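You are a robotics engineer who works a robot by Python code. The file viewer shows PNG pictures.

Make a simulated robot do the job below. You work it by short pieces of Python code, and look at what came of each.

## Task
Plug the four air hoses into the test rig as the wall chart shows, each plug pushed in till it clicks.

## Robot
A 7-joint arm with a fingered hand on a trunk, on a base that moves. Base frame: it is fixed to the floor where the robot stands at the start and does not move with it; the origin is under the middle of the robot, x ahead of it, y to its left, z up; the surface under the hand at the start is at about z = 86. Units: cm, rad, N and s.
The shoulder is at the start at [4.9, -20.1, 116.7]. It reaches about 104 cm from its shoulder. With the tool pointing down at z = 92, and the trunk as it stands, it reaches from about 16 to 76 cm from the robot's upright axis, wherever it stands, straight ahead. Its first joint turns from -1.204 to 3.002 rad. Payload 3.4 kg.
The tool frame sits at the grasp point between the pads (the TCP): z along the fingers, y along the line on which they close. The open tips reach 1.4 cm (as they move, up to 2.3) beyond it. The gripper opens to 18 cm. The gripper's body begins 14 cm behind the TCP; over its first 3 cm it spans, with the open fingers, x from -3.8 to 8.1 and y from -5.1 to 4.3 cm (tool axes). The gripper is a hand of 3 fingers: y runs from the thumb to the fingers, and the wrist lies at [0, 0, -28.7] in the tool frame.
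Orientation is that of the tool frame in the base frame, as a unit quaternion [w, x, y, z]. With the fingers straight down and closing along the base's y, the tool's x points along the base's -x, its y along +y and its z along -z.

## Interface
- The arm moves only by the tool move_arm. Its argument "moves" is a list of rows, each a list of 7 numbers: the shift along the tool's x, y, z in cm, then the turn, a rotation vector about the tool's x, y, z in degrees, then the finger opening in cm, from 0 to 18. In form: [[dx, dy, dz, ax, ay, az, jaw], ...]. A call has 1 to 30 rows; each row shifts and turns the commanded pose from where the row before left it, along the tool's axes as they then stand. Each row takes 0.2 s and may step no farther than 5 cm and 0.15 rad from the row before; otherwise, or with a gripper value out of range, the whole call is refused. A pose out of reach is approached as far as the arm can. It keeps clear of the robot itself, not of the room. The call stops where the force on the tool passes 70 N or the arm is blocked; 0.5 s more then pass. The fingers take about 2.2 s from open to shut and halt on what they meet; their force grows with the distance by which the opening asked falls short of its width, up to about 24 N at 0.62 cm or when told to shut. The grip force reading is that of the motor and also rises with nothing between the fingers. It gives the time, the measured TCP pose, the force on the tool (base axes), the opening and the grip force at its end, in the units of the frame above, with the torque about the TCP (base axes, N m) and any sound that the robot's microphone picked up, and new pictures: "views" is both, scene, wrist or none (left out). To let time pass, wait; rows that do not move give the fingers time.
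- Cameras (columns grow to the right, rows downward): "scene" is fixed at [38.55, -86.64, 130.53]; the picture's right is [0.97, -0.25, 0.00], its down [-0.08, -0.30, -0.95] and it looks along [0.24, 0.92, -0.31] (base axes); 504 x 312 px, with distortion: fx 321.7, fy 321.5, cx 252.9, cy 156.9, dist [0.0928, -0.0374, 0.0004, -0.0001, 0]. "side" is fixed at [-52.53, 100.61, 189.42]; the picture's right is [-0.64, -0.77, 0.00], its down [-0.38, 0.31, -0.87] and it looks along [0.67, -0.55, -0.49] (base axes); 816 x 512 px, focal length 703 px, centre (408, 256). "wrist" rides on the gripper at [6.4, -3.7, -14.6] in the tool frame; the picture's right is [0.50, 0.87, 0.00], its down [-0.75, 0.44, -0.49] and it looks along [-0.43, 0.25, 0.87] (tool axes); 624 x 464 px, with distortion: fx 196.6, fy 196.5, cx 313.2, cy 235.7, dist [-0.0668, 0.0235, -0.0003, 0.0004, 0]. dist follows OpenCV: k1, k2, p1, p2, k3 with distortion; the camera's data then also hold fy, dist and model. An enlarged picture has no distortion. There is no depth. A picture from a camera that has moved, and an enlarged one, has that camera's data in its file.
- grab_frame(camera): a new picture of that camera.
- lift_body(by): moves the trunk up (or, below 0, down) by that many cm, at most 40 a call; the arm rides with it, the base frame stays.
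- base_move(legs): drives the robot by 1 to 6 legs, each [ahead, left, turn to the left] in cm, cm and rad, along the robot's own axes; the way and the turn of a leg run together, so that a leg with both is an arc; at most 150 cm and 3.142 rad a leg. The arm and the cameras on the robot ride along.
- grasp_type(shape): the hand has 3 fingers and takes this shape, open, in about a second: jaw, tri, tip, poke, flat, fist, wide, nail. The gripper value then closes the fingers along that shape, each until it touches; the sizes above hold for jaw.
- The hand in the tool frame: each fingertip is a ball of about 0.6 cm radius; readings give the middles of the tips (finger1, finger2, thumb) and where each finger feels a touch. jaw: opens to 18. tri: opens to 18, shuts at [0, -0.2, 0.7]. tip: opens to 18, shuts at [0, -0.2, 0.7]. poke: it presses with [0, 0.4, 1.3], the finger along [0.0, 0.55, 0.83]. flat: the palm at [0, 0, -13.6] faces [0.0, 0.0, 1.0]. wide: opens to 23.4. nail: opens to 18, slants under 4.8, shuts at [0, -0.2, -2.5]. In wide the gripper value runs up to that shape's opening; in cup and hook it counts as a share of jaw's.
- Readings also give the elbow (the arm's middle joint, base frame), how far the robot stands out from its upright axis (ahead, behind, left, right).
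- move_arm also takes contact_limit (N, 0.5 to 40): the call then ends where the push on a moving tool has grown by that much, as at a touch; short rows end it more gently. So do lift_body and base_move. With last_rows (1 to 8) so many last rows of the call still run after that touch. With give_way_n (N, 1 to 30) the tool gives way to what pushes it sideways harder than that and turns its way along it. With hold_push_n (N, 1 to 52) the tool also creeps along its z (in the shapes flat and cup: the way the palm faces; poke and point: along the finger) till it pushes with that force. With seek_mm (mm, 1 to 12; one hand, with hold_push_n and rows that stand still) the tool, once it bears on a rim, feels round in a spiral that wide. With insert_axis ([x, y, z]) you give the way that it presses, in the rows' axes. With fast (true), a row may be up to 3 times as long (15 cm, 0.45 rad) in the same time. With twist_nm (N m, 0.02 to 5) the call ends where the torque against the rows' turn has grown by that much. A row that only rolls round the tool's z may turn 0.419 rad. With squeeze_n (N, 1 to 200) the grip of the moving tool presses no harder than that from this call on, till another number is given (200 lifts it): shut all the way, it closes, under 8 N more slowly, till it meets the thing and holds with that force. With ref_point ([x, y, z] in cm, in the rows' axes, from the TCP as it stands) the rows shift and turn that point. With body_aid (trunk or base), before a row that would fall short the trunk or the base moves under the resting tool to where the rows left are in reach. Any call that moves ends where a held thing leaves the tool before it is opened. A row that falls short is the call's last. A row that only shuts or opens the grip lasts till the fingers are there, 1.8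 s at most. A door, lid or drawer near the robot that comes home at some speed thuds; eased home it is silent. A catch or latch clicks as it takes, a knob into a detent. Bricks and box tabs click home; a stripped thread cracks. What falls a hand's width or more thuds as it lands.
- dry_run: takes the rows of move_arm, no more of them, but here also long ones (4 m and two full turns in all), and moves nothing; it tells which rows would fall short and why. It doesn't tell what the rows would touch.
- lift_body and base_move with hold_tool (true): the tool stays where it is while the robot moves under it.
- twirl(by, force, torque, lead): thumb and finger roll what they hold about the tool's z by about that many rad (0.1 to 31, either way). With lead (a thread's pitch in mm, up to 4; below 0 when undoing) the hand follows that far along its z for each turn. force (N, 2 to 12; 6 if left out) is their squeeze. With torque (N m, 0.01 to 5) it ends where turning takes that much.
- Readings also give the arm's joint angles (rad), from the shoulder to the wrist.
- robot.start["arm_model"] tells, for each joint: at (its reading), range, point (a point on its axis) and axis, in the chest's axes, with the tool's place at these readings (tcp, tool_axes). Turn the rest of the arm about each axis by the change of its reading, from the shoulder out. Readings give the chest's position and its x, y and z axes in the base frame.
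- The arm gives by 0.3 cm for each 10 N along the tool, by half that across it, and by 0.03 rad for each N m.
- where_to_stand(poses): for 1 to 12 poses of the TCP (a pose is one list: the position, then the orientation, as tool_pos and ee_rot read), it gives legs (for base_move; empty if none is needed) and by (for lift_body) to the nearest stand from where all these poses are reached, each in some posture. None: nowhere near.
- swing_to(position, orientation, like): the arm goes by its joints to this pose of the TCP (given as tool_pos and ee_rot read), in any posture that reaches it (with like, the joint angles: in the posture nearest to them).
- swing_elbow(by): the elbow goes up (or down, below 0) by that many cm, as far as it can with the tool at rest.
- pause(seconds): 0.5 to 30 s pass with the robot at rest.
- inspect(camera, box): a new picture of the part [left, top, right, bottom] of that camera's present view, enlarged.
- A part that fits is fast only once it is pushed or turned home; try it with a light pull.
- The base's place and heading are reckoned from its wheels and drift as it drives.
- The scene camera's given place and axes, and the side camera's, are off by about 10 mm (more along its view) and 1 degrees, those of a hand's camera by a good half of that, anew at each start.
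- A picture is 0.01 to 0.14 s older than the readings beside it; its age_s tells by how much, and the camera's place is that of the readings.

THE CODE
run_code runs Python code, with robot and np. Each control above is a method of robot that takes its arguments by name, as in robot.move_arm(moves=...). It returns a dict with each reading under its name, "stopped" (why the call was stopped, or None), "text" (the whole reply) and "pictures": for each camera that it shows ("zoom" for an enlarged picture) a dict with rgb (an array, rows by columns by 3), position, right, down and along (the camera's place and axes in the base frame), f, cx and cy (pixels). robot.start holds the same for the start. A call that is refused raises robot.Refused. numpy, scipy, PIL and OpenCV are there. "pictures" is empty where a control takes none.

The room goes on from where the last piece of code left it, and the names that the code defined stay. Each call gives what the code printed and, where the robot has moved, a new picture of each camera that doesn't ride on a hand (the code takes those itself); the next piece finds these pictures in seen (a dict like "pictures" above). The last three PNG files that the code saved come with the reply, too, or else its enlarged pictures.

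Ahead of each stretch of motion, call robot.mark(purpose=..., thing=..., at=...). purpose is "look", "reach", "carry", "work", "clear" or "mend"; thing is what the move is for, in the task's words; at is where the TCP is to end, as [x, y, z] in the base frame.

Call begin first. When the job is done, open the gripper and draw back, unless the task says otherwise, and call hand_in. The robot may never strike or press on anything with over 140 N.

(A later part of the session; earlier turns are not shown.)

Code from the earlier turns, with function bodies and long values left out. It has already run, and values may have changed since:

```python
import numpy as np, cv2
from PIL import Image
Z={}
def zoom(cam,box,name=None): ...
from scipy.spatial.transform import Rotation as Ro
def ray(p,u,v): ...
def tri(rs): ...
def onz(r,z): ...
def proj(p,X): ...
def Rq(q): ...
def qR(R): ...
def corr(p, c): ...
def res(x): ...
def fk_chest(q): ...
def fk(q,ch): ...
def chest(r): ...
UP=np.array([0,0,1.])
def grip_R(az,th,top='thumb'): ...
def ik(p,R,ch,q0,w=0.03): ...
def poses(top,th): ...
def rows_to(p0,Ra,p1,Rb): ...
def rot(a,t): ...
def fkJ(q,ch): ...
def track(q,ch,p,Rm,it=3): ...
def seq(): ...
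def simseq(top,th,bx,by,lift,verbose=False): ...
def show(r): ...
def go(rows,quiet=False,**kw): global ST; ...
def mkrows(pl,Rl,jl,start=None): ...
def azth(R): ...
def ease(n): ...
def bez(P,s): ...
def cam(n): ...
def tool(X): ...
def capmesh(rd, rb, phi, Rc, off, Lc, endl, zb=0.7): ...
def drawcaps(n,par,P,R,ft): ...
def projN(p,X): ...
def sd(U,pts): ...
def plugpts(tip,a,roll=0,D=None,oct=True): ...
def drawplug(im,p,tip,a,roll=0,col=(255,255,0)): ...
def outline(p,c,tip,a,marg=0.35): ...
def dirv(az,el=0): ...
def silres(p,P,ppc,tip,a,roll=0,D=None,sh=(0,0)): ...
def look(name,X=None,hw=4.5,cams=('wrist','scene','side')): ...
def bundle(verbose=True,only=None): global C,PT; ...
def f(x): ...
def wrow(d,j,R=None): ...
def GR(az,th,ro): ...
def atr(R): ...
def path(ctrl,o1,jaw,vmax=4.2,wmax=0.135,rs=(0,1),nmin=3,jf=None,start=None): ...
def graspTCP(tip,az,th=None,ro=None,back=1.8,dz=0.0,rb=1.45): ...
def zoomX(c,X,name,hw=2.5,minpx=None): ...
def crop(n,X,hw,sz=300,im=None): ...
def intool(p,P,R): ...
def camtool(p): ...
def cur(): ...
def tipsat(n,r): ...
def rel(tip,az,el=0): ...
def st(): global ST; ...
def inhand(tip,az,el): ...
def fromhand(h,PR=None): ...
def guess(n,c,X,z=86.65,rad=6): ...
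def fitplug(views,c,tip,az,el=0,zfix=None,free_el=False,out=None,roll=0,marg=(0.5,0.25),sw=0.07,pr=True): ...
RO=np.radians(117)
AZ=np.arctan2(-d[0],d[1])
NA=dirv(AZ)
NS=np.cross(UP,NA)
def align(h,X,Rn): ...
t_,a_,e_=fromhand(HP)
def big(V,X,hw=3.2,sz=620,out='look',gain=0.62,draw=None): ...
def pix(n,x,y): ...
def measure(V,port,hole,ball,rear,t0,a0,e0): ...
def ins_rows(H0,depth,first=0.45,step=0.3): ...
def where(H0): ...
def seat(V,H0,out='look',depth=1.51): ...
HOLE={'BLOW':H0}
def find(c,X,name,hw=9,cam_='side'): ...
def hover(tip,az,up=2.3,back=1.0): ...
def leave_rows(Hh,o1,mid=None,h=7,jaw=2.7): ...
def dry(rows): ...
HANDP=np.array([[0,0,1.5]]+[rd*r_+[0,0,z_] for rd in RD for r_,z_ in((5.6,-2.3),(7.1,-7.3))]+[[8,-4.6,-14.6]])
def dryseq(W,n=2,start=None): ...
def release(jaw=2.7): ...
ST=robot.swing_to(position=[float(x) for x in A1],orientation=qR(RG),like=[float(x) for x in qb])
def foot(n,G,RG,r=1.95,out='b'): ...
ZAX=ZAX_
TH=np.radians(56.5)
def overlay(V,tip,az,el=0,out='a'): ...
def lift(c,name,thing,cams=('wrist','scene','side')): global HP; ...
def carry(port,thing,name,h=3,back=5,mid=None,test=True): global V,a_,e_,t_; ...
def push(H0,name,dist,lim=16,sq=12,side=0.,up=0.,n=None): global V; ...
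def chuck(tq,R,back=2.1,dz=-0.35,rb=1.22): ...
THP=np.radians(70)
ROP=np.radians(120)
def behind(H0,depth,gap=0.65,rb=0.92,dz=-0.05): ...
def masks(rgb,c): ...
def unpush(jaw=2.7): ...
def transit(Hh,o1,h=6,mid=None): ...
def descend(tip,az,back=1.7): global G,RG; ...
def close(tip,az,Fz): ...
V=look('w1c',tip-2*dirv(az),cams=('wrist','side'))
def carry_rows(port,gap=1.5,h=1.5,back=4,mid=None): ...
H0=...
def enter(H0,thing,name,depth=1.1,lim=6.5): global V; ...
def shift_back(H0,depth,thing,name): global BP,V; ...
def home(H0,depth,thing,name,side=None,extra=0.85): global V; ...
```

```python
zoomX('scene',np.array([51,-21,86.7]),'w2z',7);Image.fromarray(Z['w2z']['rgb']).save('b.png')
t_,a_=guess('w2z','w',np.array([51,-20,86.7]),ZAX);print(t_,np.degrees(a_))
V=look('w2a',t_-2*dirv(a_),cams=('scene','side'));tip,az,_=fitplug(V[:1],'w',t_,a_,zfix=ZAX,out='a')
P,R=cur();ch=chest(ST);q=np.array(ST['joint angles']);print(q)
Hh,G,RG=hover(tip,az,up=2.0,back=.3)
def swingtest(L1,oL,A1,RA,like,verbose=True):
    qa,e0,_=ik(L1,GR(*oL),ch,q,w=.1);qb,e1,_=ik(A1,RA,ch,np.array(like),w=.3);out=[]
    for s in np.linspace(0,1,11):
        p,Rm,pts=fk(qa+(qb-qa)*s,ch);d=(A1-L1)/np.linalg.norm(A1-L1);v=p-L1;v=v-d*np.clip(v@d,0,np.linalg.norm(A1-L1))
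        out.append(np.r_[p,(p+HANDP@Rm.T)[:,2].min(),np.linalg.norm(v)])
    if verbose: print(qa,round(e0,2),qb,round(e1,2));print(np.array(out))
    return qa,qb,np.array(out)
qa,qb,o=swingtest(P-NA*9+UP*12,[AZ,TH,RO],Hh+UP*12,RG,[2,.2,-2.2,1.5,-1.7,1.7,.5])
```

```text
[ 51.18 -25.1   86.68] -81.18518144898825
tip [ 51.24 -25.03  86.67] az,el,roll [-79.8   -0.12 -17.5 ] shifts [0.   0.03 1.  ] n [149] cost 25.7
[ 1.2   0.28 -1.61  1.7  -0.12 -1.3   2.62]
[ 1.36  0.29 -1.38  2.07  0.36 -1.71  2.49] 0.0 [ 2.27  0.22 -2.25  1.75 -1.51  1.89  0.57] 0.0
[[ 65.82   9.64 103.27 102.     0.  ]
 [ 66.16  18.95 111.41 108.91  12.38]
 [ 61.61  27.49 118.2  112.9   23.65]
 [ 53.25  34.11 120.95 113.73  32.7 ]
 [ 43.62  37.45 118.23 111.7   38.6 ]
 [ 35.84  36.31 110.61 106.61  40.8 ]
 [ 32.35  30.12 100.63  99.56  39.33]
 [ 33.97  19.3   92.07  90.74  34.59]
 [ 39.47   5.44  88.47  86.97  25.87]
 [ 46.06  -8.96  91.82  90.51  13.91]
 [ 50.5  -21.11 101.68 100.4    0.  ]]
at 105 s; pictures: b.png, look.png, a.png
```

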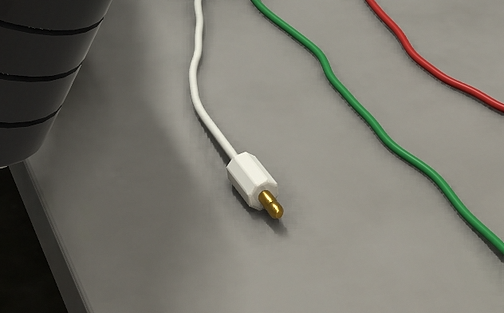

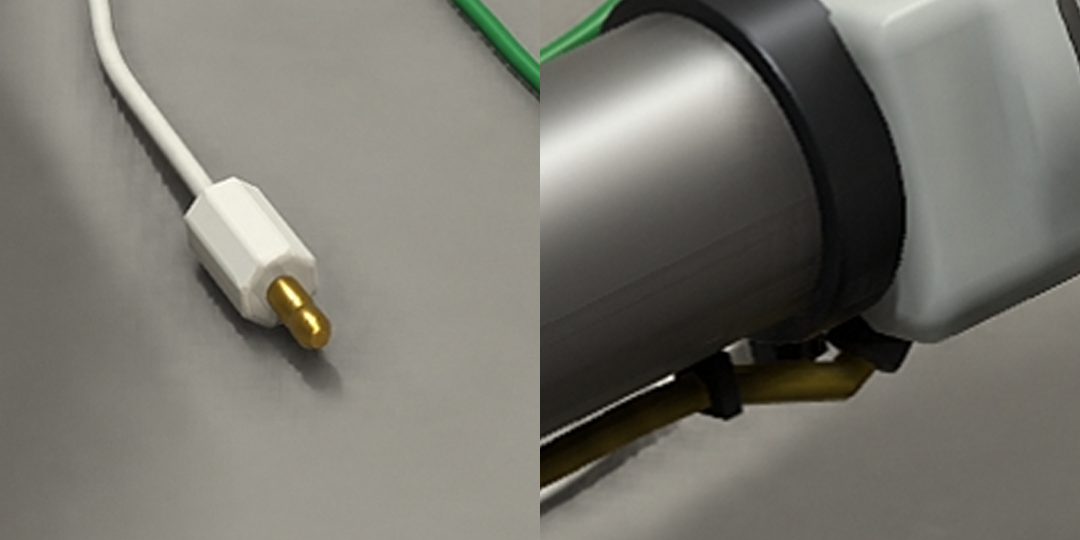

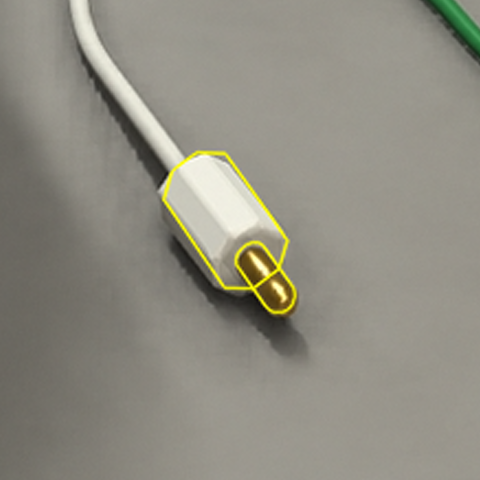

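```python
def flipq(q): return np.array([q[0],q[1],q[2],q[3],q[4]-np.pi*np.sign(q[4] or 1),-q[5],q[6]-np.pi*np.sign(q[6])])
for L1,aL in [([66,-14,101],25),([66,-20,101],20),([64,-20,101],35),([62,-12,101],45)]:
    L1=np.array(L1,float);oL=[np.radians(aL),TH,RO]
    qa,e0,el=ik(L1,GR(*oL),ch,np.array([1.6,.8,-1.9,1.8,.4,-.6,2.6]),w=.2)
    print(L1,aL,qa,round(e0,2),el)
    for M,aM in [(Hh+UP*12,np.degrees(az)),(np.array([60,-24,101.]),-25),(np.array([56,-24,101.]),-50)]:
        qb,e1,el=ik(M,GR(np.radians(aM),TH,RO),ch,np.array([2,.8,-2.1,1.8,-2.2,1.3,0]),w=.1);out=[]
        for s in np.linspace(0,1,21):
            p,Rm,pts=fk(qa+(qb-qa)*s,ch);d=(M-L1)/np.linalg.norm(M-L1);v=p-L1;v=v-d*np.clip(v@d,0,np.linalg.norm(M-L1))
            out.append(np.r_[p,(p+HANDP@Rm.T)[:,2].min(),np.linalg.norm(v)])
        out=np.array(out);print('   ',aM,qb,'lowest',out[:,3].min().round(1),'dev',out[:,4].max().round(1),'xmax',out[:,0].max().round(1),'len',np.linalg.norm(np.diff(out[:,:3],axis=0),axis=1).sum().round(0))
```

```text
[ 66. -14. 101.] 25 [ 1.84  1.15 -1.94  2.3   0.56 -0.75  2.31] 0.0 [ 23.03 -53.81 119.14]
    -79.80102759048054 [ 2.31  0.19 -2.31  1.75 -1.46  1.83  0.56] lowest 89.5 dev 36.1 xmax 66.4 len 97.0
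    -25 [ 2.26  0.78 -2.11  2.22 -2.26  1.52 -0.13] lowest 89.8 dev 35.7 xmax 66.0 len 99.0
    -50 [ 2.28  0.47 -2.17  2.05 -1.94  1.75  0.26] lowest 88.4 dev 38.3 xmax 66.0 len 104.0
[ 66. -20. 101.] 20 [ 1.82  1.26 -1.92  2.31  0.58 -0.76  2.27] 0.0 [ 19.32 -55.63 118.24]
    -79.80102759048054 [ 2.31  0.19 -2.31  1.75 -1.46  1.83  0.56] lowest 89.7 dev 35.2 xmax 66.9 len 100.0
    -25 [ 2.26  0.78 -2.11  2.22 -2.26  1.52 -0.13] lowest 90.0 dev 37.8 xmax 66.5 len 102.0
    -50 [ 2.28  0.47 -2.17  2.05 -1.94  1.75  0.26] lowest 88.5 dev 38.6 xmax 66.6 len 107.0
[ 64. -20. 101.] 35 [ 1.88  1.35 -1.91  2.28  0.99 -0.54  1.74] 0.01 [ 15.85 -56.87 118.32]
    -79.80102759048054 [ 2.31  0.19 -2.31  1.75 -1.46  1.83  0.56] lowest 91.3 dev 34.6 xmax 65.9 len 101.0
    -25 [ 2.26  0.78 -2.11  2.22 -2.26  1.52 -0.13] lowest 90.2 dev 36.9 xmax 65.1 len 103.0
    -50 [ 2.28  0.47 -2.17  2.05 -1.94  1.75  0.26] lowest 89.4 dev 38.3 xmax 65.2 len 108.0
[ 62. -12. 101.] 45 [ 1.97  1.24 -2.02  2.31  1.03 -0.47  1.71] 0.01 [ 19.69 -55.34 120.25]
    -79.80102759048054 [ 2.31  0.19 -2.31  1.75 -1.46  1.83  0.56] lowest 91.5 dev 33.8 xmax 63.1 len 95.0
    -25 [ 2.26  0.78 -2.11  2.22 -2.26  1.52 -0.13] lowest 90.0 dev 32.5 xmax 62.6 len 99.0
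    -50 [ 2.28  0.47 -2.17  2.05 -1.94  1.75  0.26] lowest 89.4 dev 34.9 xmax 62.7 len 103.0
at 105 s; pictures: none, as the robot has not moved
```

```python
def swingpath(qa,qb):
    F=[fk(qa+(qb-qa)*s,ch) for s in np.linspace(0,1,21)];Pp=np.array([f[0] for f in F])
    d=Pp[-1]-Pp[0];L=np.linalg.norm(d)+1e-6;d/=L;v=Pp-Pp[0];v=v-np.outer(np.clip(v@d,0,L),d)
    return dict(low=round(min((f[0]+HANDP@f[1].T)[:,2].min() for f in F),1),dev=round(np.linalg.norm(v,axis=1).max(),1),xmax=round(Pp[:,0].max(),1),len=round(np.linalg.norm(np.diff(Pp,axis=0),axis=1).sum()))
for M,aM,tM in [([70,-2,100],55,58),([70,-10,100],50,58),([72,-16,100],42,58),([68,-6,99],62,55)]:
    M=np.array(M,float);oM=[np.radians(aM),np.radians(tM),RO]
    qa,e0,el=ik(M,GR(*oM),ch,np.array([1.8,.9,-2.0,1.9,.5,-.3,2.3]),w=.2)
    qb,e1,el2=ik(M,GR(*oM),ch,flipq(qa),w=.2);print(M,aM,qa,qb,round(e0+e1,2),el,swingpath(qa,qb))
    dryseq([(P-NA*7+UP*5,(AZ,THP,RO),2),(M,oM,5)])
```

```text
[ 70.  -2. 100.] 55 [ 2.16  0.77 -2.44  1.9   0.55  0.04  2.3 ] [ 2.38  0.51 -2.56  1.7  -2.61 -0.23 -0.5 ] 0.01 [ 31.27 -45.31 128.62] {'low': np.float64(96.9), 'dev': np.float64(4.6), 'xmax': np.float64(70.0), 'len': 10}
every row is in reach
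fingertips at the last pose, as now bent (base frame): [[71.1, -1.3, 100.1], [71.4, -2.3, 98.9], [70.0, -1.2, 99.1]]
[ 70. -10. 100.] 50 [ 2.03  1.01 -2.12  2.03  1.4  -0.28  1.38] [ 1.69  1.04 -1.73  1.66 -1.09  0.48 -2.61] 0.03 [ 26.36 -51.15 123.56] {'low': np.float64(98.6), 'dev': np.float64(15.0), 'xmax': np.float64(74.4), 'len': 34}
every row is in reach
fingertips at the last pose, as now bent (base frame): [[71.1, -9.3, 100.1], [71.3, -10.4, 98.9], [70.0, -9.2, 99.1]]
[ 72. -16. 100.] 42 [ 2.28  0.97 -2.57  1.96  0.73 -0.03  2.12] [ 2.39  0.81 -2.57  1.78 -2.86 -0.1  -0.37] 1.67 [ 24.99 -50.75 128.19] {'low': np.float64(95.6), 'dev': np.float64(7.8), 'xmax': np.float64(72.3), 'len': 18}
every row is in reach
fingertips at the last pose, as now bent (base frame): [[73.2, -15.4, 100.1], [73.2, -16.5, 98.9], [72.1, -15.1, 99.1]]
[68. -6. 99.] 62 [ 1.66  0.98 -1.57  1.94  1.74 -0.62  0.89] [ 1.47  0.94 -1.42  1.57 -1.11  0.74 -2.77] 0.02 [ 28.55 -50.23 116.78] {'low': np.float64(97.8), 'dev': np.float64(24.3), 'xmax': np.float64(79.6), 'len': 58}
every row is in reach
fingertips at the last pose, as now bent (base frame): [[69.0, -5.2, 99.0], [69.4, -6.2, 97.8], [67.8, -5.3, 98.0]]
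at 105 s; pictures: scene, side
```

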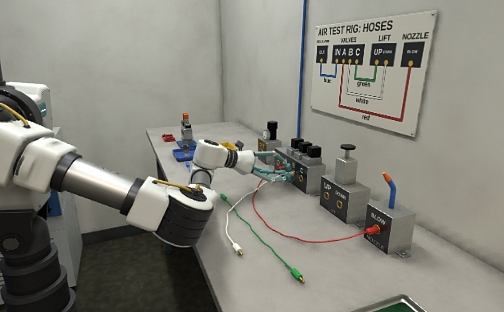

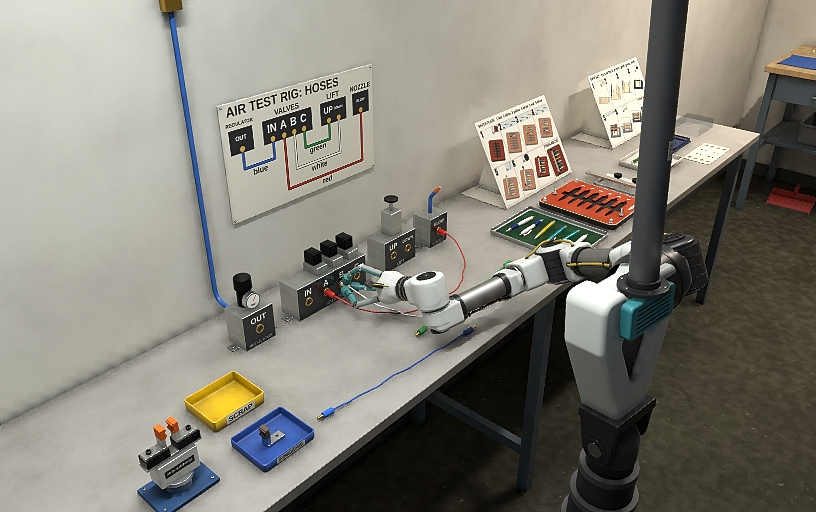

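```python
def unpush(jaw=2.7):
    P,R=cur();F=np.array(ST['contact_force']);Pc=P+NA*(-(F@NA))*0.04
    return [wrow(-NA*.6,2.0,R),wrow(-NA*1.0+UP*.1,jaw,R)],(Pc-NA*1.6+UP*.1,R)
M=np.array([68,-3,101.]);oM=[np.radians(52),np.radians(62),RO]
rows,s0=unpush();rows+=list(path([s0[0]-NA*5+UP*6,M],oM,2.7,start=s0,rs=(.05,1)));dry(rows)
robot.mark(purpose='clear',thing='white plug in B',at=[float(x) for x in M])
r=go(rows,quiet=True);print(r['stopped'],r['tool_pos'],r['joint angles'],r['elbow'],r['contact_force'])
V=look('sB2',HOLE['B']-2*NA,cams=('scene','side'));seat(V,HOLE['B'],out='b')
q=np.array(ST['joint angles']);ch=chest(ST)
for M2,a2,t2 in [([68,-5,100],50,60),([68,-8,100],40,58),([67,-12,100],25,57),([66,-16,100],10,57)]:
    qb,e,el=ik(np.array(M2,float),GR(np.radians(a2),np.radians(t2),RO),ch,np.array([q[0],q[1],q[2],q[3],-2.2,.4,-1.0]),w=.15);print(M2,a2,qb,round(e,2),swingpath(q,qb))
```

```text
every row is in reach
fingertips at the last pose, as now bent (base frame): [[68.6, -2.4, 101.1], [68.9, -3.3, 99.9], [67.5, -2.2, 100.1]]
None [68.17, -2.75, 100.75] [1.751, 0.981, -1.852, 2.101, 0.894, -0.353, 1.777] [28.76, -50.3, 118.07] [-0.5, -0.4, 0.4]
[68, -5, 100] 50 [ 1.55  1.   -1.53  1.75 -1.42  0.5  -2.29] 0.01 {'low': np.float64(98.5), 'dev': np.float64(14.1), 'xmax': np.float64(69.9), 'len': 34}
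[68, -8, 100] 40 [ 1.86  1.02 -1.83  1.84 -1.72  0.45 -1.79] 0.01 {'low': np.float64(98.5), 'dev': np.float64(14.3), 'xmax': np.float64(69.4), 'len': 38}
[67, -12, 100] 25 [ 1.96  1.04 -1.86  2.02 -2.16  0.69 -1.15] 0.0 {'low': np.float64(96.6), 'dev': np.float64(18.7), 'xmax': np.float64(68.4), 'len': 55}
[66, -16, 100] 10 [ 1.94  1.03 -1.79  2.14 -2.35  0.99 -0.82] 0.0 {'low': np.float64(94.1), 'dev': np.float64(23.6), 'xmax': np.float64(68.0), 'len': 71}
at 108 s; pictures: scene, side, look.png, b.png
```

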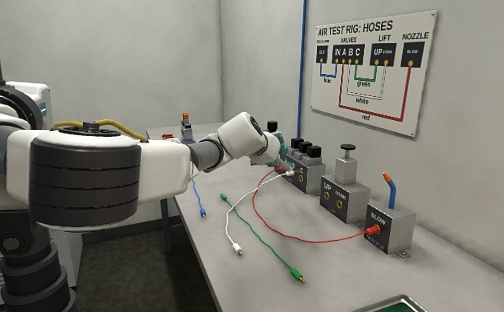

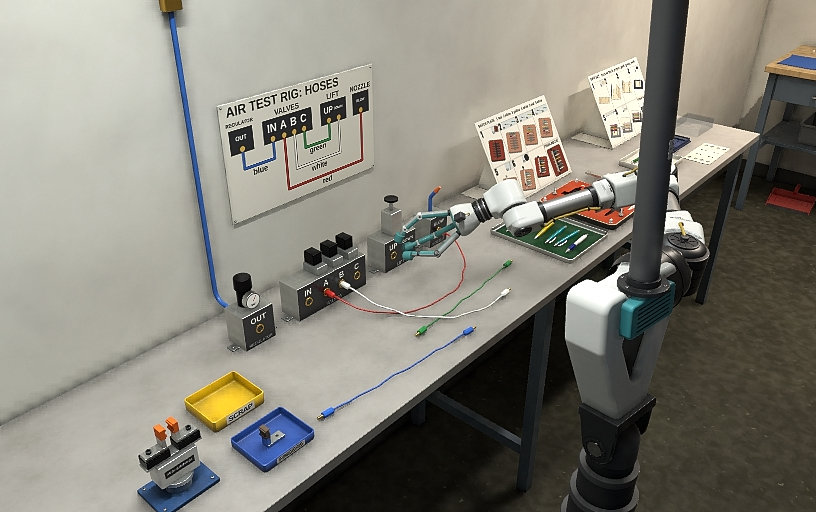

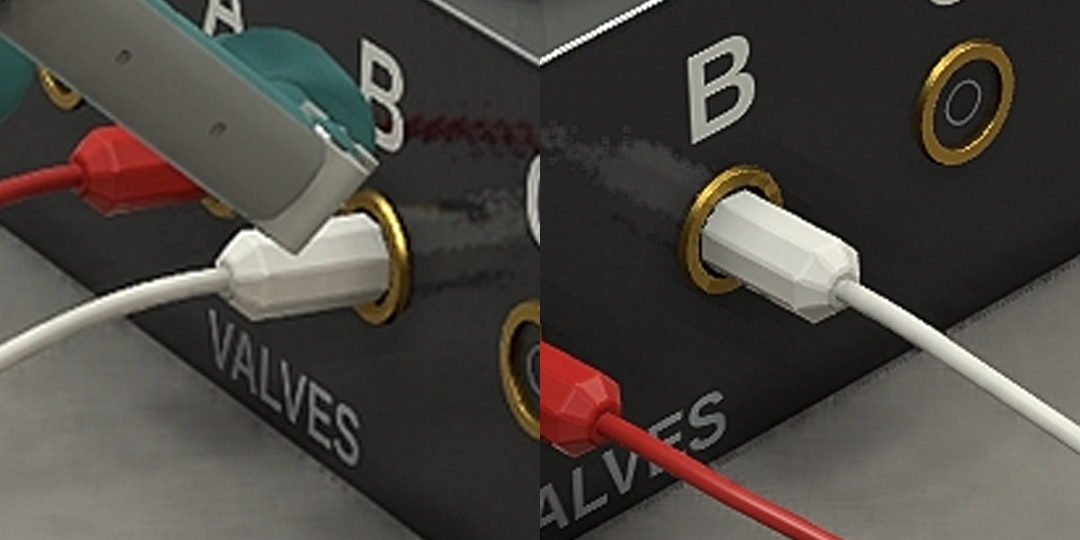

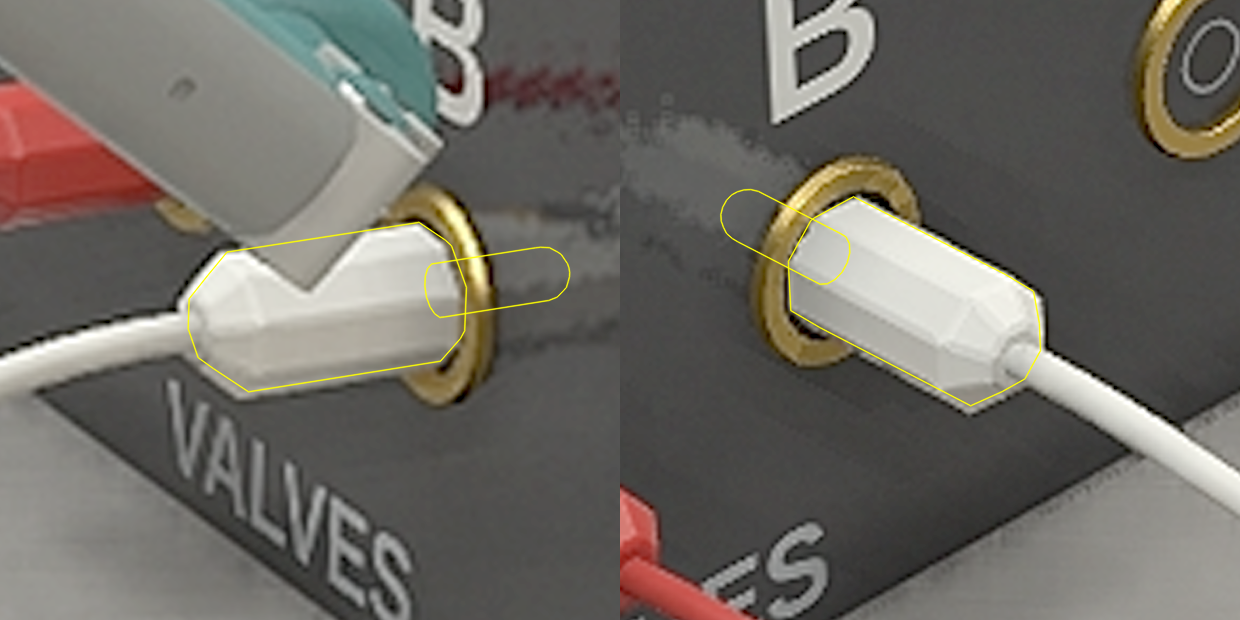

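```python
def fktool(qq):
    p,Rm,_=fk(qq,ch);p0,R0m,_=fk(q,ch);return p+(cur()[0]-p0),Ro.from_matrix(Rm)
qb=np.array([1.85,1.03,-1.92,2.05,-2.1,0.3,-1.45]);p,Rb=fktool(qb);print(p,np.degrees(atr(Rb)),swingpath(q,qb))
robot.mark(purpose='reach',thing='white hose plug (right end)',at=[float(x) for x in G])
ST=robot.swing_to(position=[float(x) for x in p],orientation=qR(Rb),like=[float(x) for x in qb]);print(ST['stopped'],ST['tool_pos'],ST['joint angles'],ST['time_s'])
P,R=cur();rows=path([P+[-4,-8,1],Hh+UP*7-dirv(az)*2,Hh],[az,TH,RO],2.7,rs=(0,.93),wmax=.145);print(len(rows));dry(rows)
```

```text
[60.61 -2.8  96.07] [ 47.92  63.26 116.47] {'low': np.float64(94.5), 'dev': np.float64(15.2), 'xmax': np.float64(68.5), 'len': 40}
None [60.59, -2.91, 96.26] [1.824, 1.038, -1.887, 2.051, -2.086, 0.309, -1.478] 112.6
22
every row is in reach
fingertips at the last pose, as now bent (base frame): [[50.7, -22.8, 91.1], [48.8, -21.5, 88.6], [52.3, -21.0, 88.6]]
at 113 s; pictures: scene, side
```

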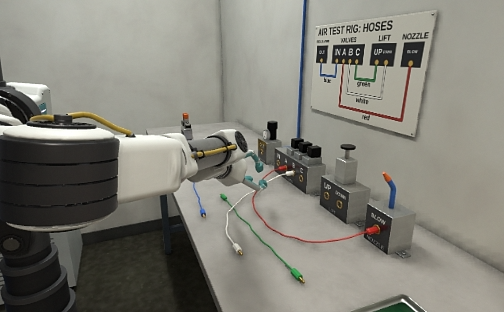

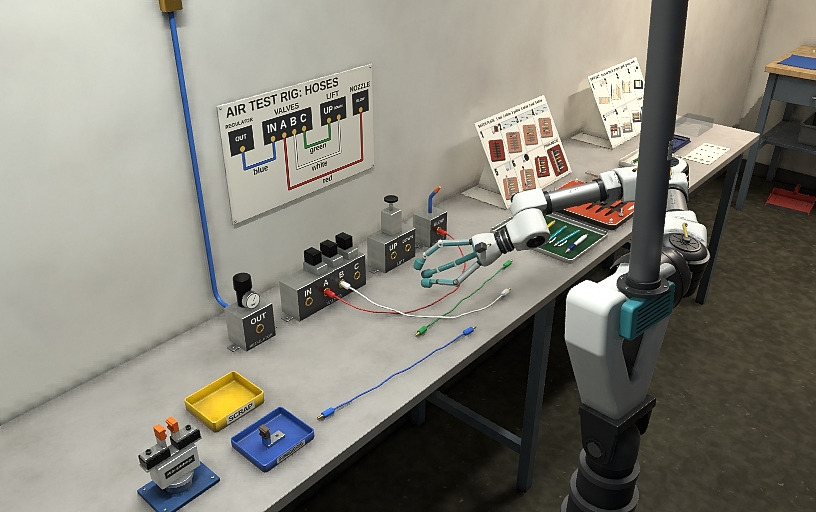

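```python
r=go(rows,quiet=True);print(r['stopped'],cur()[0],Hh,r['joint angles'],r['elbow'],r['contact_force'],np.degrees(atr(cur()[1])))
V=look('w2b',tip-2*dirv(az),cams=('wrist','scene'));tip,az,_=fitplug(V,'w',tip,az,zfix=ZAX,out='a',sw=0.03);rel(tip,az)
```

```text
None [ 50.27 -21.04  89.87] [ 50.5  -21.11  89.68] [2.005, 0.183, -2.26, 1.716, -1.644, 1.864, 0.733] [41.66, -24.74, 128.02] [0.0, -0.4, -0.1] [-79.75  56.97 117.07]
tip [ 51.17 -25.45  86.72] az,el,roll [-78.11  -0.25 -15.99] shifts [ 0.01 -0.01  0.01 -0.14  0.99] n [131, 132] cost 59.9
tips vs plug face (fwd,left,up): [array([-1.33, -0.13,  4.46]), array([-2.99, -1.6 ,  1.85]), array([-2.76,  1.88,  1.91])]
at 118 s; pictures: scene, side, look.png, a.png
```

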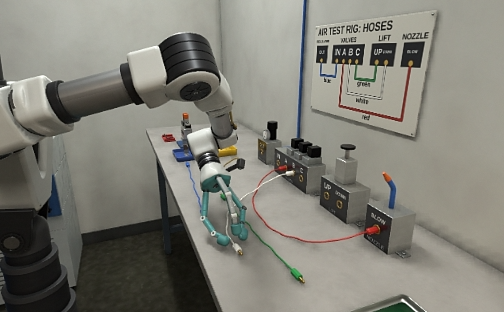

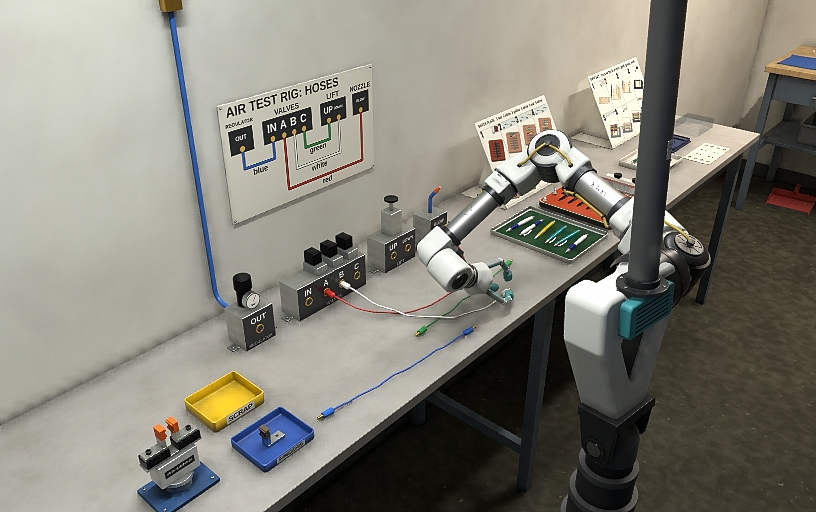

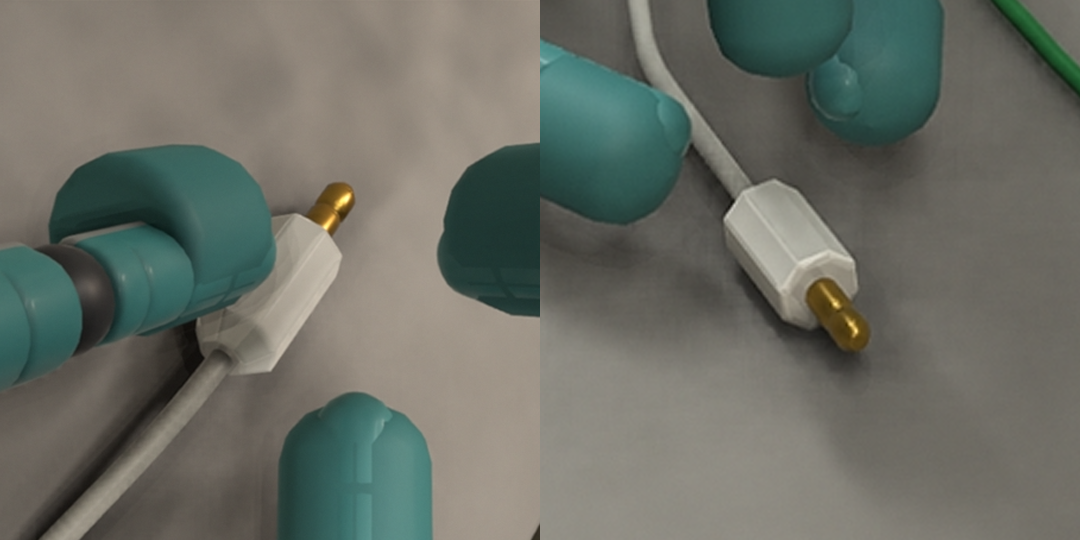

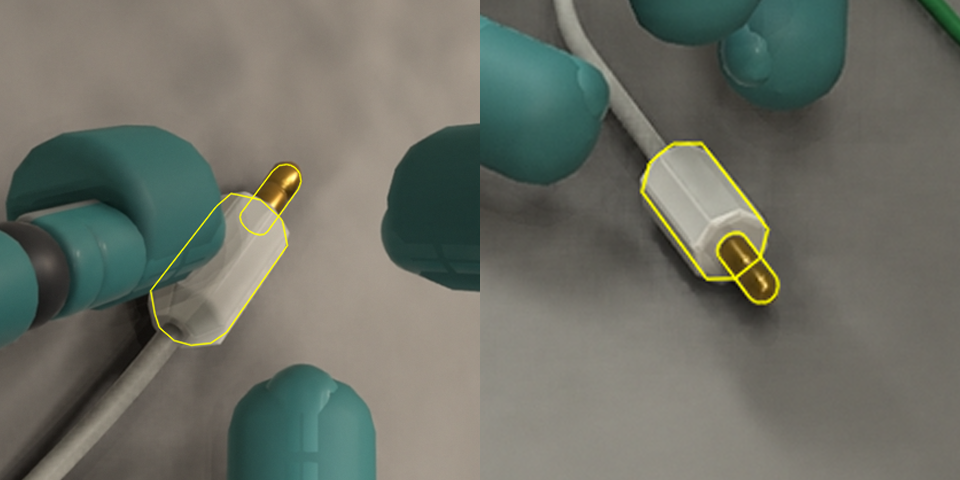

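```python
Fz=descend(tip,az);close(tip,az,Fz)
V=look('w2c',tip-2*dirv(az),cams=('wrist','scene'));overlay(V,tip,az,0,'look')
```

```text
down None [ 50.51 -22.09  87.5 ] [ 50.43 -22.1   87.73] F [0.7, 0.6, 1.8] 1.81 2.2
tips vs plug face (fwd,left,up): [array([-1.08,  0.  ,  1.16]), array([-1.7 , -1.13,  0.05]), array([-1.74,  1.24, -0.04])]
touch: [None, array([-1.76, -0.66, -0.07]), array([-1.5,  0.9, -0.4])]
shut None F [-0.6, 0.8, 3.1] gap 1.65 5.9 [[0.67, 0.39, 0.49], [-0.82, 0.8, 0.66], [0.03, -1.12, 0.58]]
tips vs plug face (fwd,left,up): [array([-1.07, -0.01,  1.12]), array([-1.55, -1.05,  0.07]), array([-1.69,  1.05,  0.02])]
touch: [array([-1.01,  0.03,  0.5 ]), array([-1.66, -0.57,  0.01]), array([-1.7 ,  0.8 , -0.23])]
at 121 s; pictures: scene, side, look.png
```

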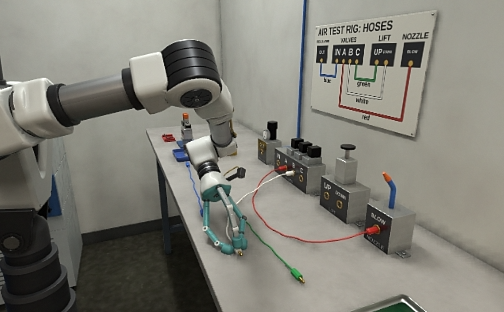

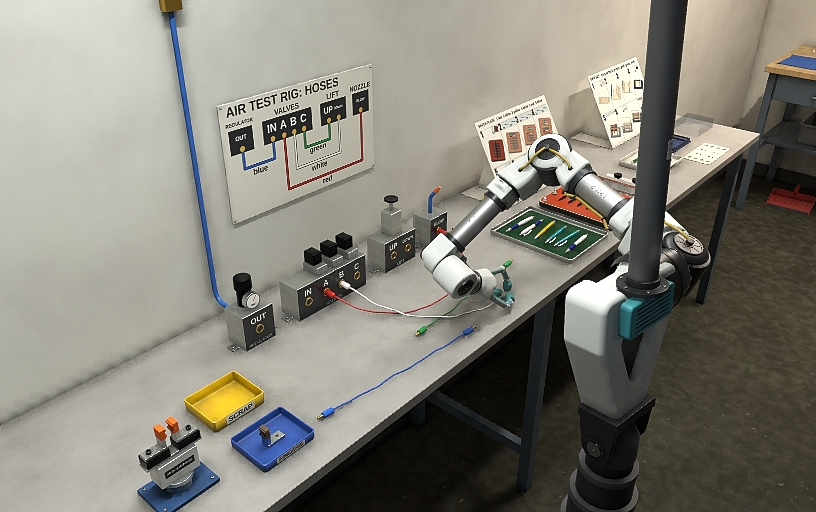

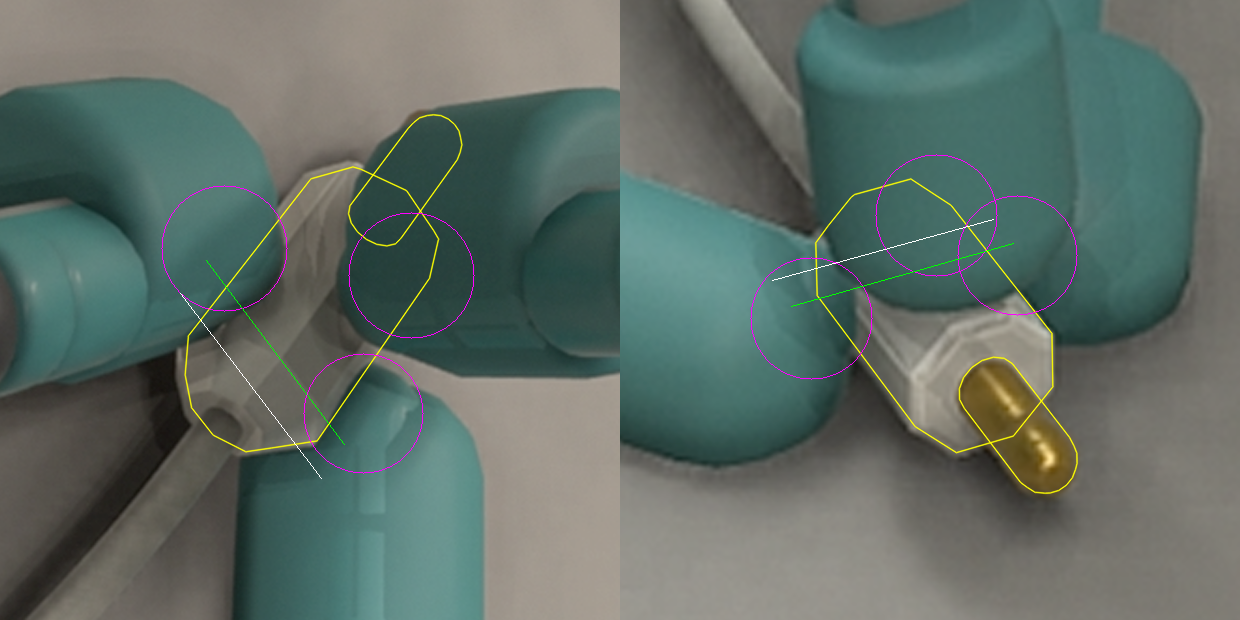

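```python
HP=inhand(tip-UP*.15,az,-0.04);print(HP)
carry('DOWN','white hose plug to DOWN','w2d',h=6,back=7)
```

```text
(array([1.  , 0.55, 3.34]), array([0.46, 0.24, 0.86]))
21 [ 76.3  -15.28  91.21] [  7.96  58.81 117.  ] every row is in reach
None [ 76.28 -15.57  91.17] [-1.1, -0.8, -0.2] gap 1.45 4.1 [[0.64, 0.28, 0.53], [-0.97, 0.68, 0.67], [0.02, -1.28, 0.65]] [2.011, 0.719, -2.164, 1.817, -2.58, 0.761, -0.447] [34.29, -43.57, 125.37]
at 125 s; pictures: scene, side, look.png
```

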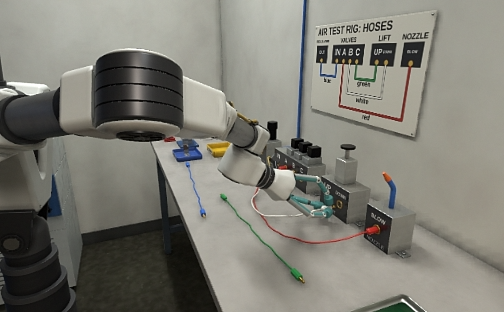

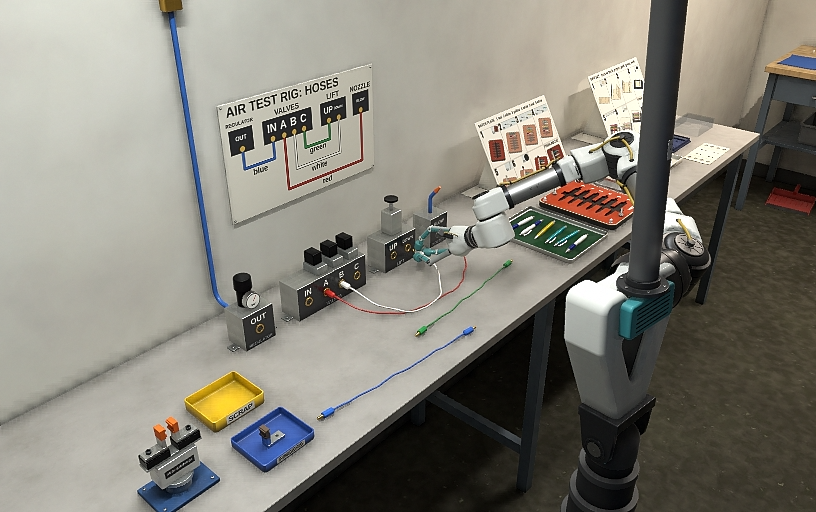

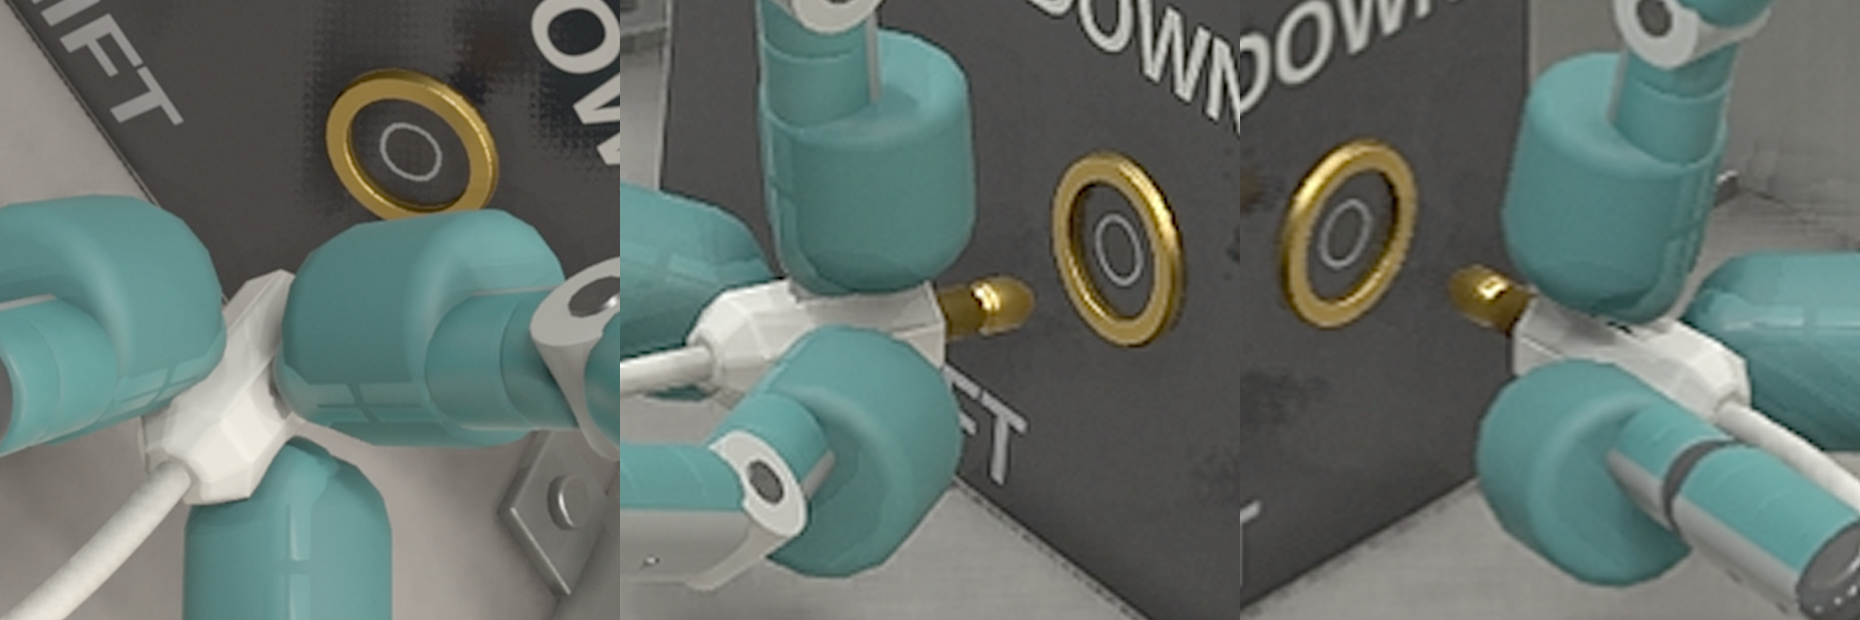

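```python
H0,tip2,az2,el2=measure(V,'DOWN',[(411,152),(1120,249),(1347,233)],[None,(1009,303),(1474,291)],[(176,478),(703,364),(1727,413)],t_,a_,e_)
HP=inhand(tip2,az2,el2);print(HP);rel(tip2,az2,el2)
```

```text
hole [ 81.22 -14.64  90.5 ] vs [ 81.21 -14.64  90.45] view shifts [array([0.08, 0.01]), array([-0.03,  0.01]), array([-0.02,  0.06])] cost 6.5
tip - hole (fwd,left,up) [-1.5  -0.28 -0.21] yaw,pitch [-1.77  1.68]
(array([0.96, 0.55, 3.46]), array([0.47, 0.28, 0.84]))
tips vs plug face (fwd,left,up): [array([-1.16,  0.  ,  1.27]), array([-1.7 , -1.1 ,  0.14]), array([-1.79,  1.1 ,  0.16])]
touch: [array([-1.2 , -0.16,  0.7 ]), array([-1.81, -0.71,  0.15]), array([-1.79,  0.64,  0.19])]
at 125 s; pictures: a.png
```

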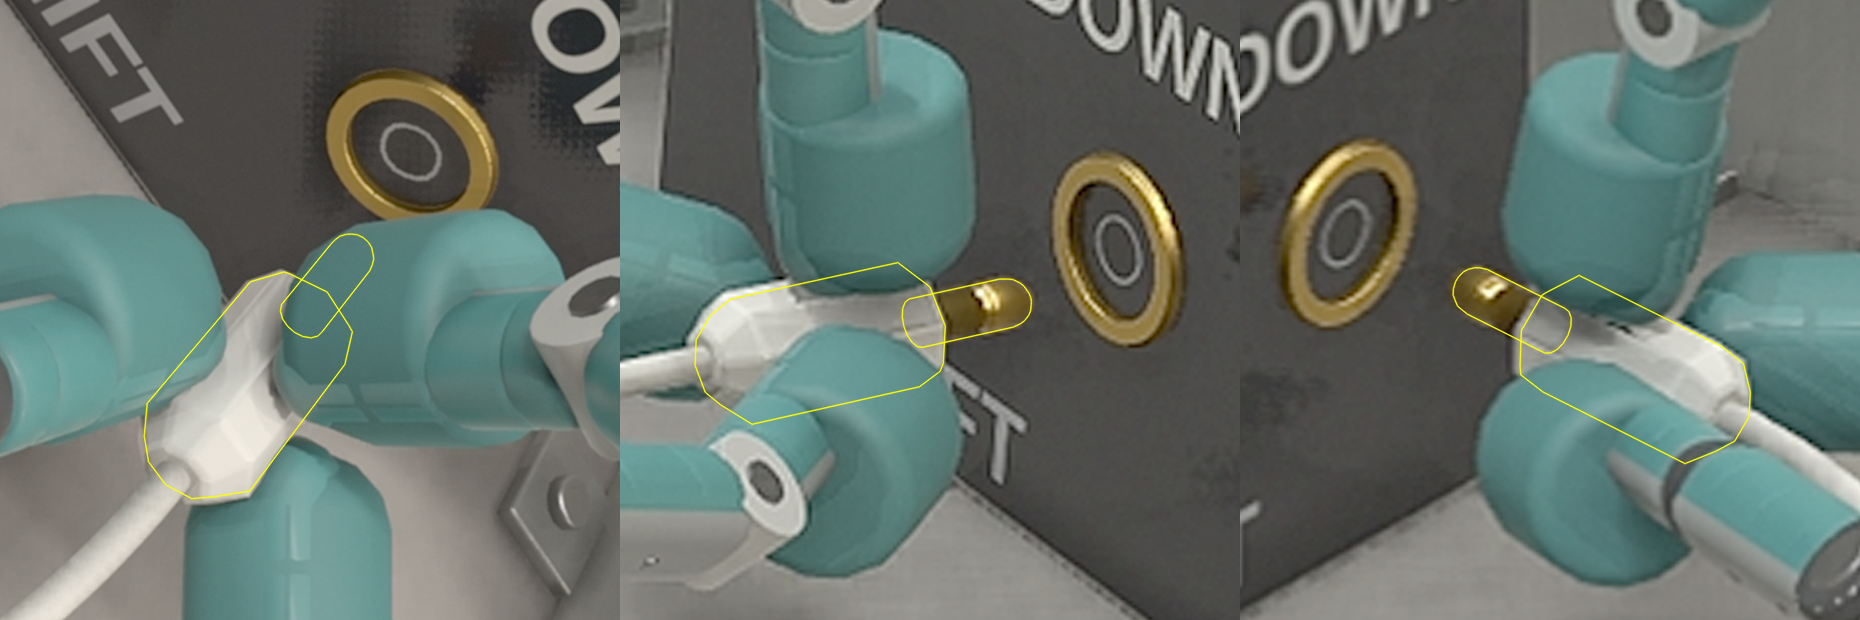

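```python
enter(H0,'push white plug into DOWN','w2e')
P,R=cur();BP,RB_=behind(H0,.8);dryseq([(BP,(AZ,THP,ROP),3),(BP+NA*2.5,(AZ,THP,ROP),2)])
```

```text
None None gap 1.57 6.0 [[0.64, 0.28, 0.53], [-1.02, 0.65, 0.58], [0.01, -1.15, 0.6]]
stem tip by the hand (fwd,left,up) [ 1.06  0.03 -0.05] force [-1.61 -0.69  0.2 ]
every row is in reach
fingertips at the last pose, as now bent (base frame): [[80.1, -14.8, 91.6], [79.9, -15.9, 90.4], [79.6, -13.8, 90.4]]
at 127 s; pictures: scene, side, look.png
```

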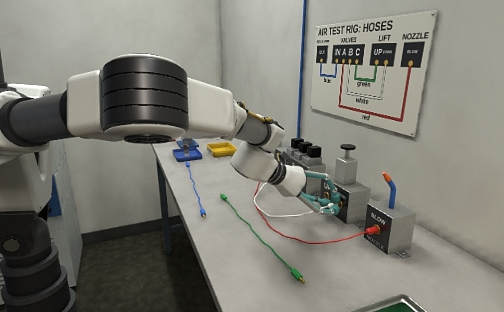

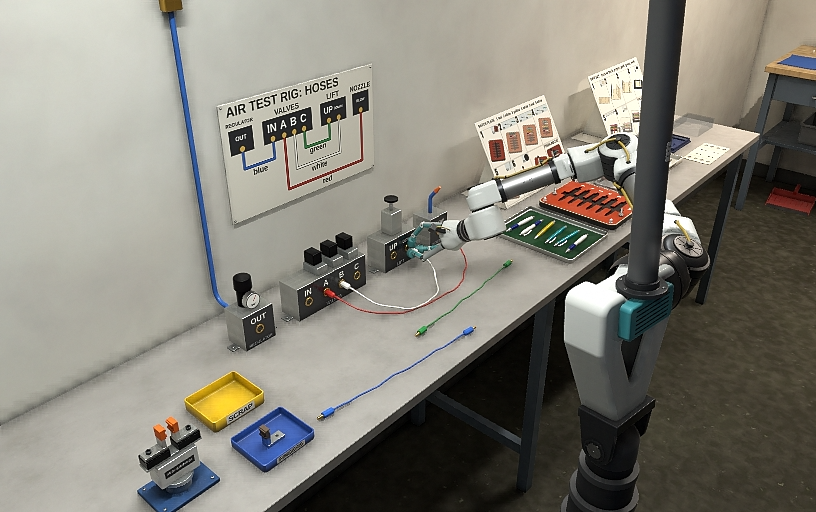

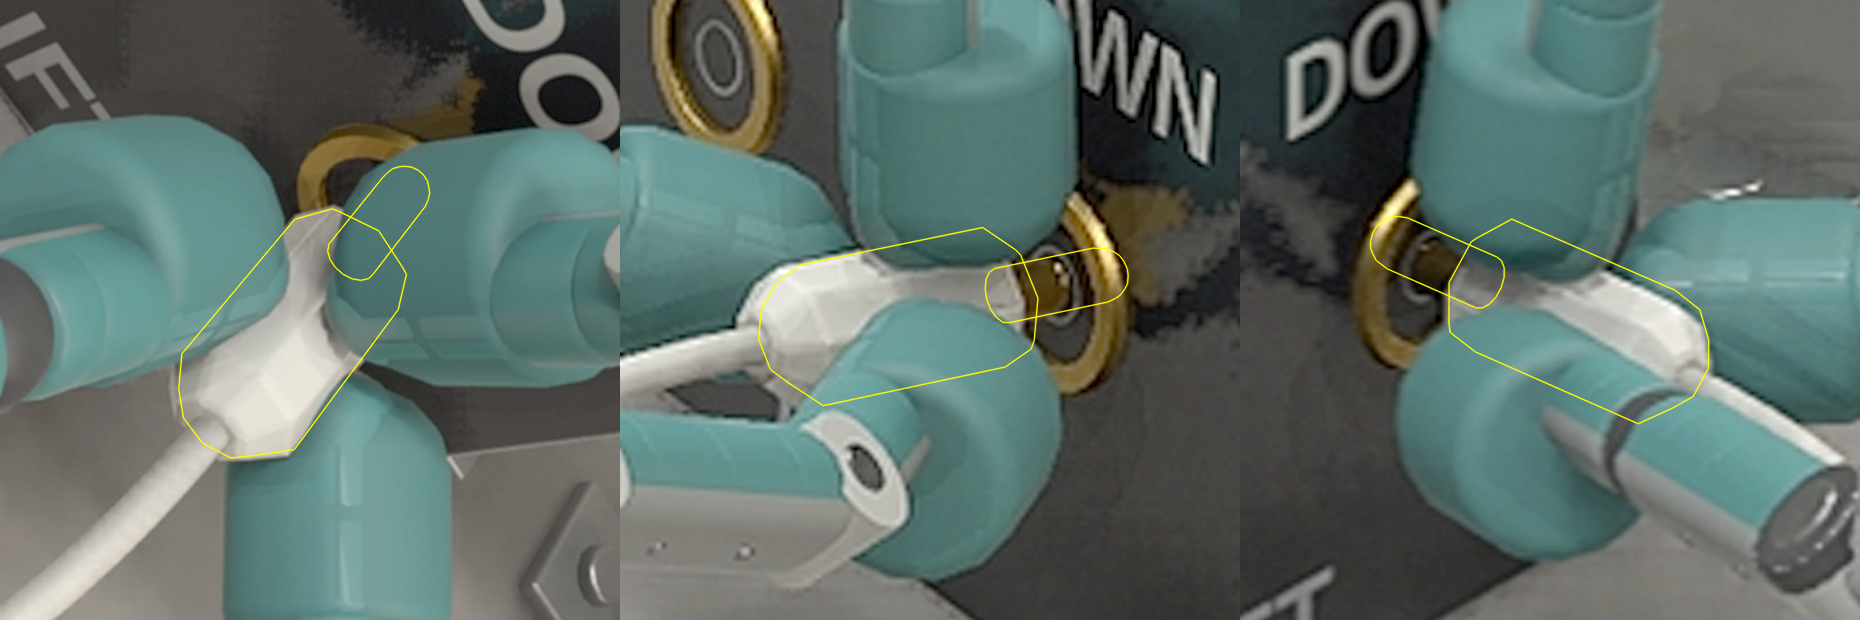

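```python
def shift_back(H0,depth,thing,name,more=0):
    global V,BP
    P,R=cur();F=np.array(ST['contact_force']);Pc=P-F*0.035+NA*more
    BP,RB_=behind(H0,depth,gap=0.7,dz=-0.1)
    robot.mark(purpose='work',thing=thing,at=[float(x) for x in BP])
    rows=([wrow(NA*more,0,R),wrow([0,0,0],0,R)] if more else [])+[wrow([0,0,0],2.0,R)]+list(path([BP],[AZ,THP,ROP],2.0,vmax=.9,wmax=.11,start=(Pc,R)))+[wrow([0,0,0],0.65,RB_)]
    r=go(rows,quiet=True);print(r['stopped'],cur()[0],BP,r['contact_force'],r['finger_gap'],r['finger_force'],r['joint angles'],r['elbow']);rel(H0+NA*depth,AZ)
    V=look(name,H0-3*NA);big(V,H0-2.2*NA,hw=3.2,draw=lambda im,p,n:drawplug(im,p,H0+NA*depth,NA))
def home(H0,depth,thing,name,side=None,extra=0.9):
    global V
    P,R=cur();tp=[P+R.apply(t) for t in ST['fingertips']];m=(tp[1]+tp[2])/2-H0
    dist=-2.6-m@NA+extra;side=-(m@NS)*.6 if side is None else side;up=(-0.1-m[2])*.6
    n=int(np.ceil(dist/.25));print('dist',round(dist,2),'side',round(side,2),'up',round(up,2))
    robot.mark(purpose='work',thing=thing,at=[float(x) for x in P+NA*(dist-extra)])
    rows=[wrow(NA*dist/n+(NS*side+UP*up)*(i<2)/2,0.65,R) for i in range(n)]
    r=go(rows,contact_limit=25,squeeze_n=200,quiet=True);F=np.array(r['contact_force'])
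    print(r['stopped'],'heard',r.get('heard'),'F',np.array([F@NA,F@NS,F[2]]),'gap',r['finger_gap'],r['finger_force']);rel(H0+NA*1.51,AZ)
    V=look(name,H0-2*NA);seat(V,H0);return r
shift_back(H0,0.82,'push white plug into DOWN','w2f',more=.25)
```

```text
None [ 76.92 -15.24  91.13] [ 76.68 -15.27  91.08] [-0.7, -0.8, 0.2] 0.65 0.0 [0.585, 0.555, -0.372, 1.892, -2.864, 0.948, -1.649] [23.05, -39.51, 88.06]
tips vs plug face (fwd,left,up): [array([-2.62, -0.06,  1.37]), array([-3.12, -0.89, -0.06]), array([-3.04,  0.84, -0.05])]
at 132 s; pictures: scene, side, look.png
```

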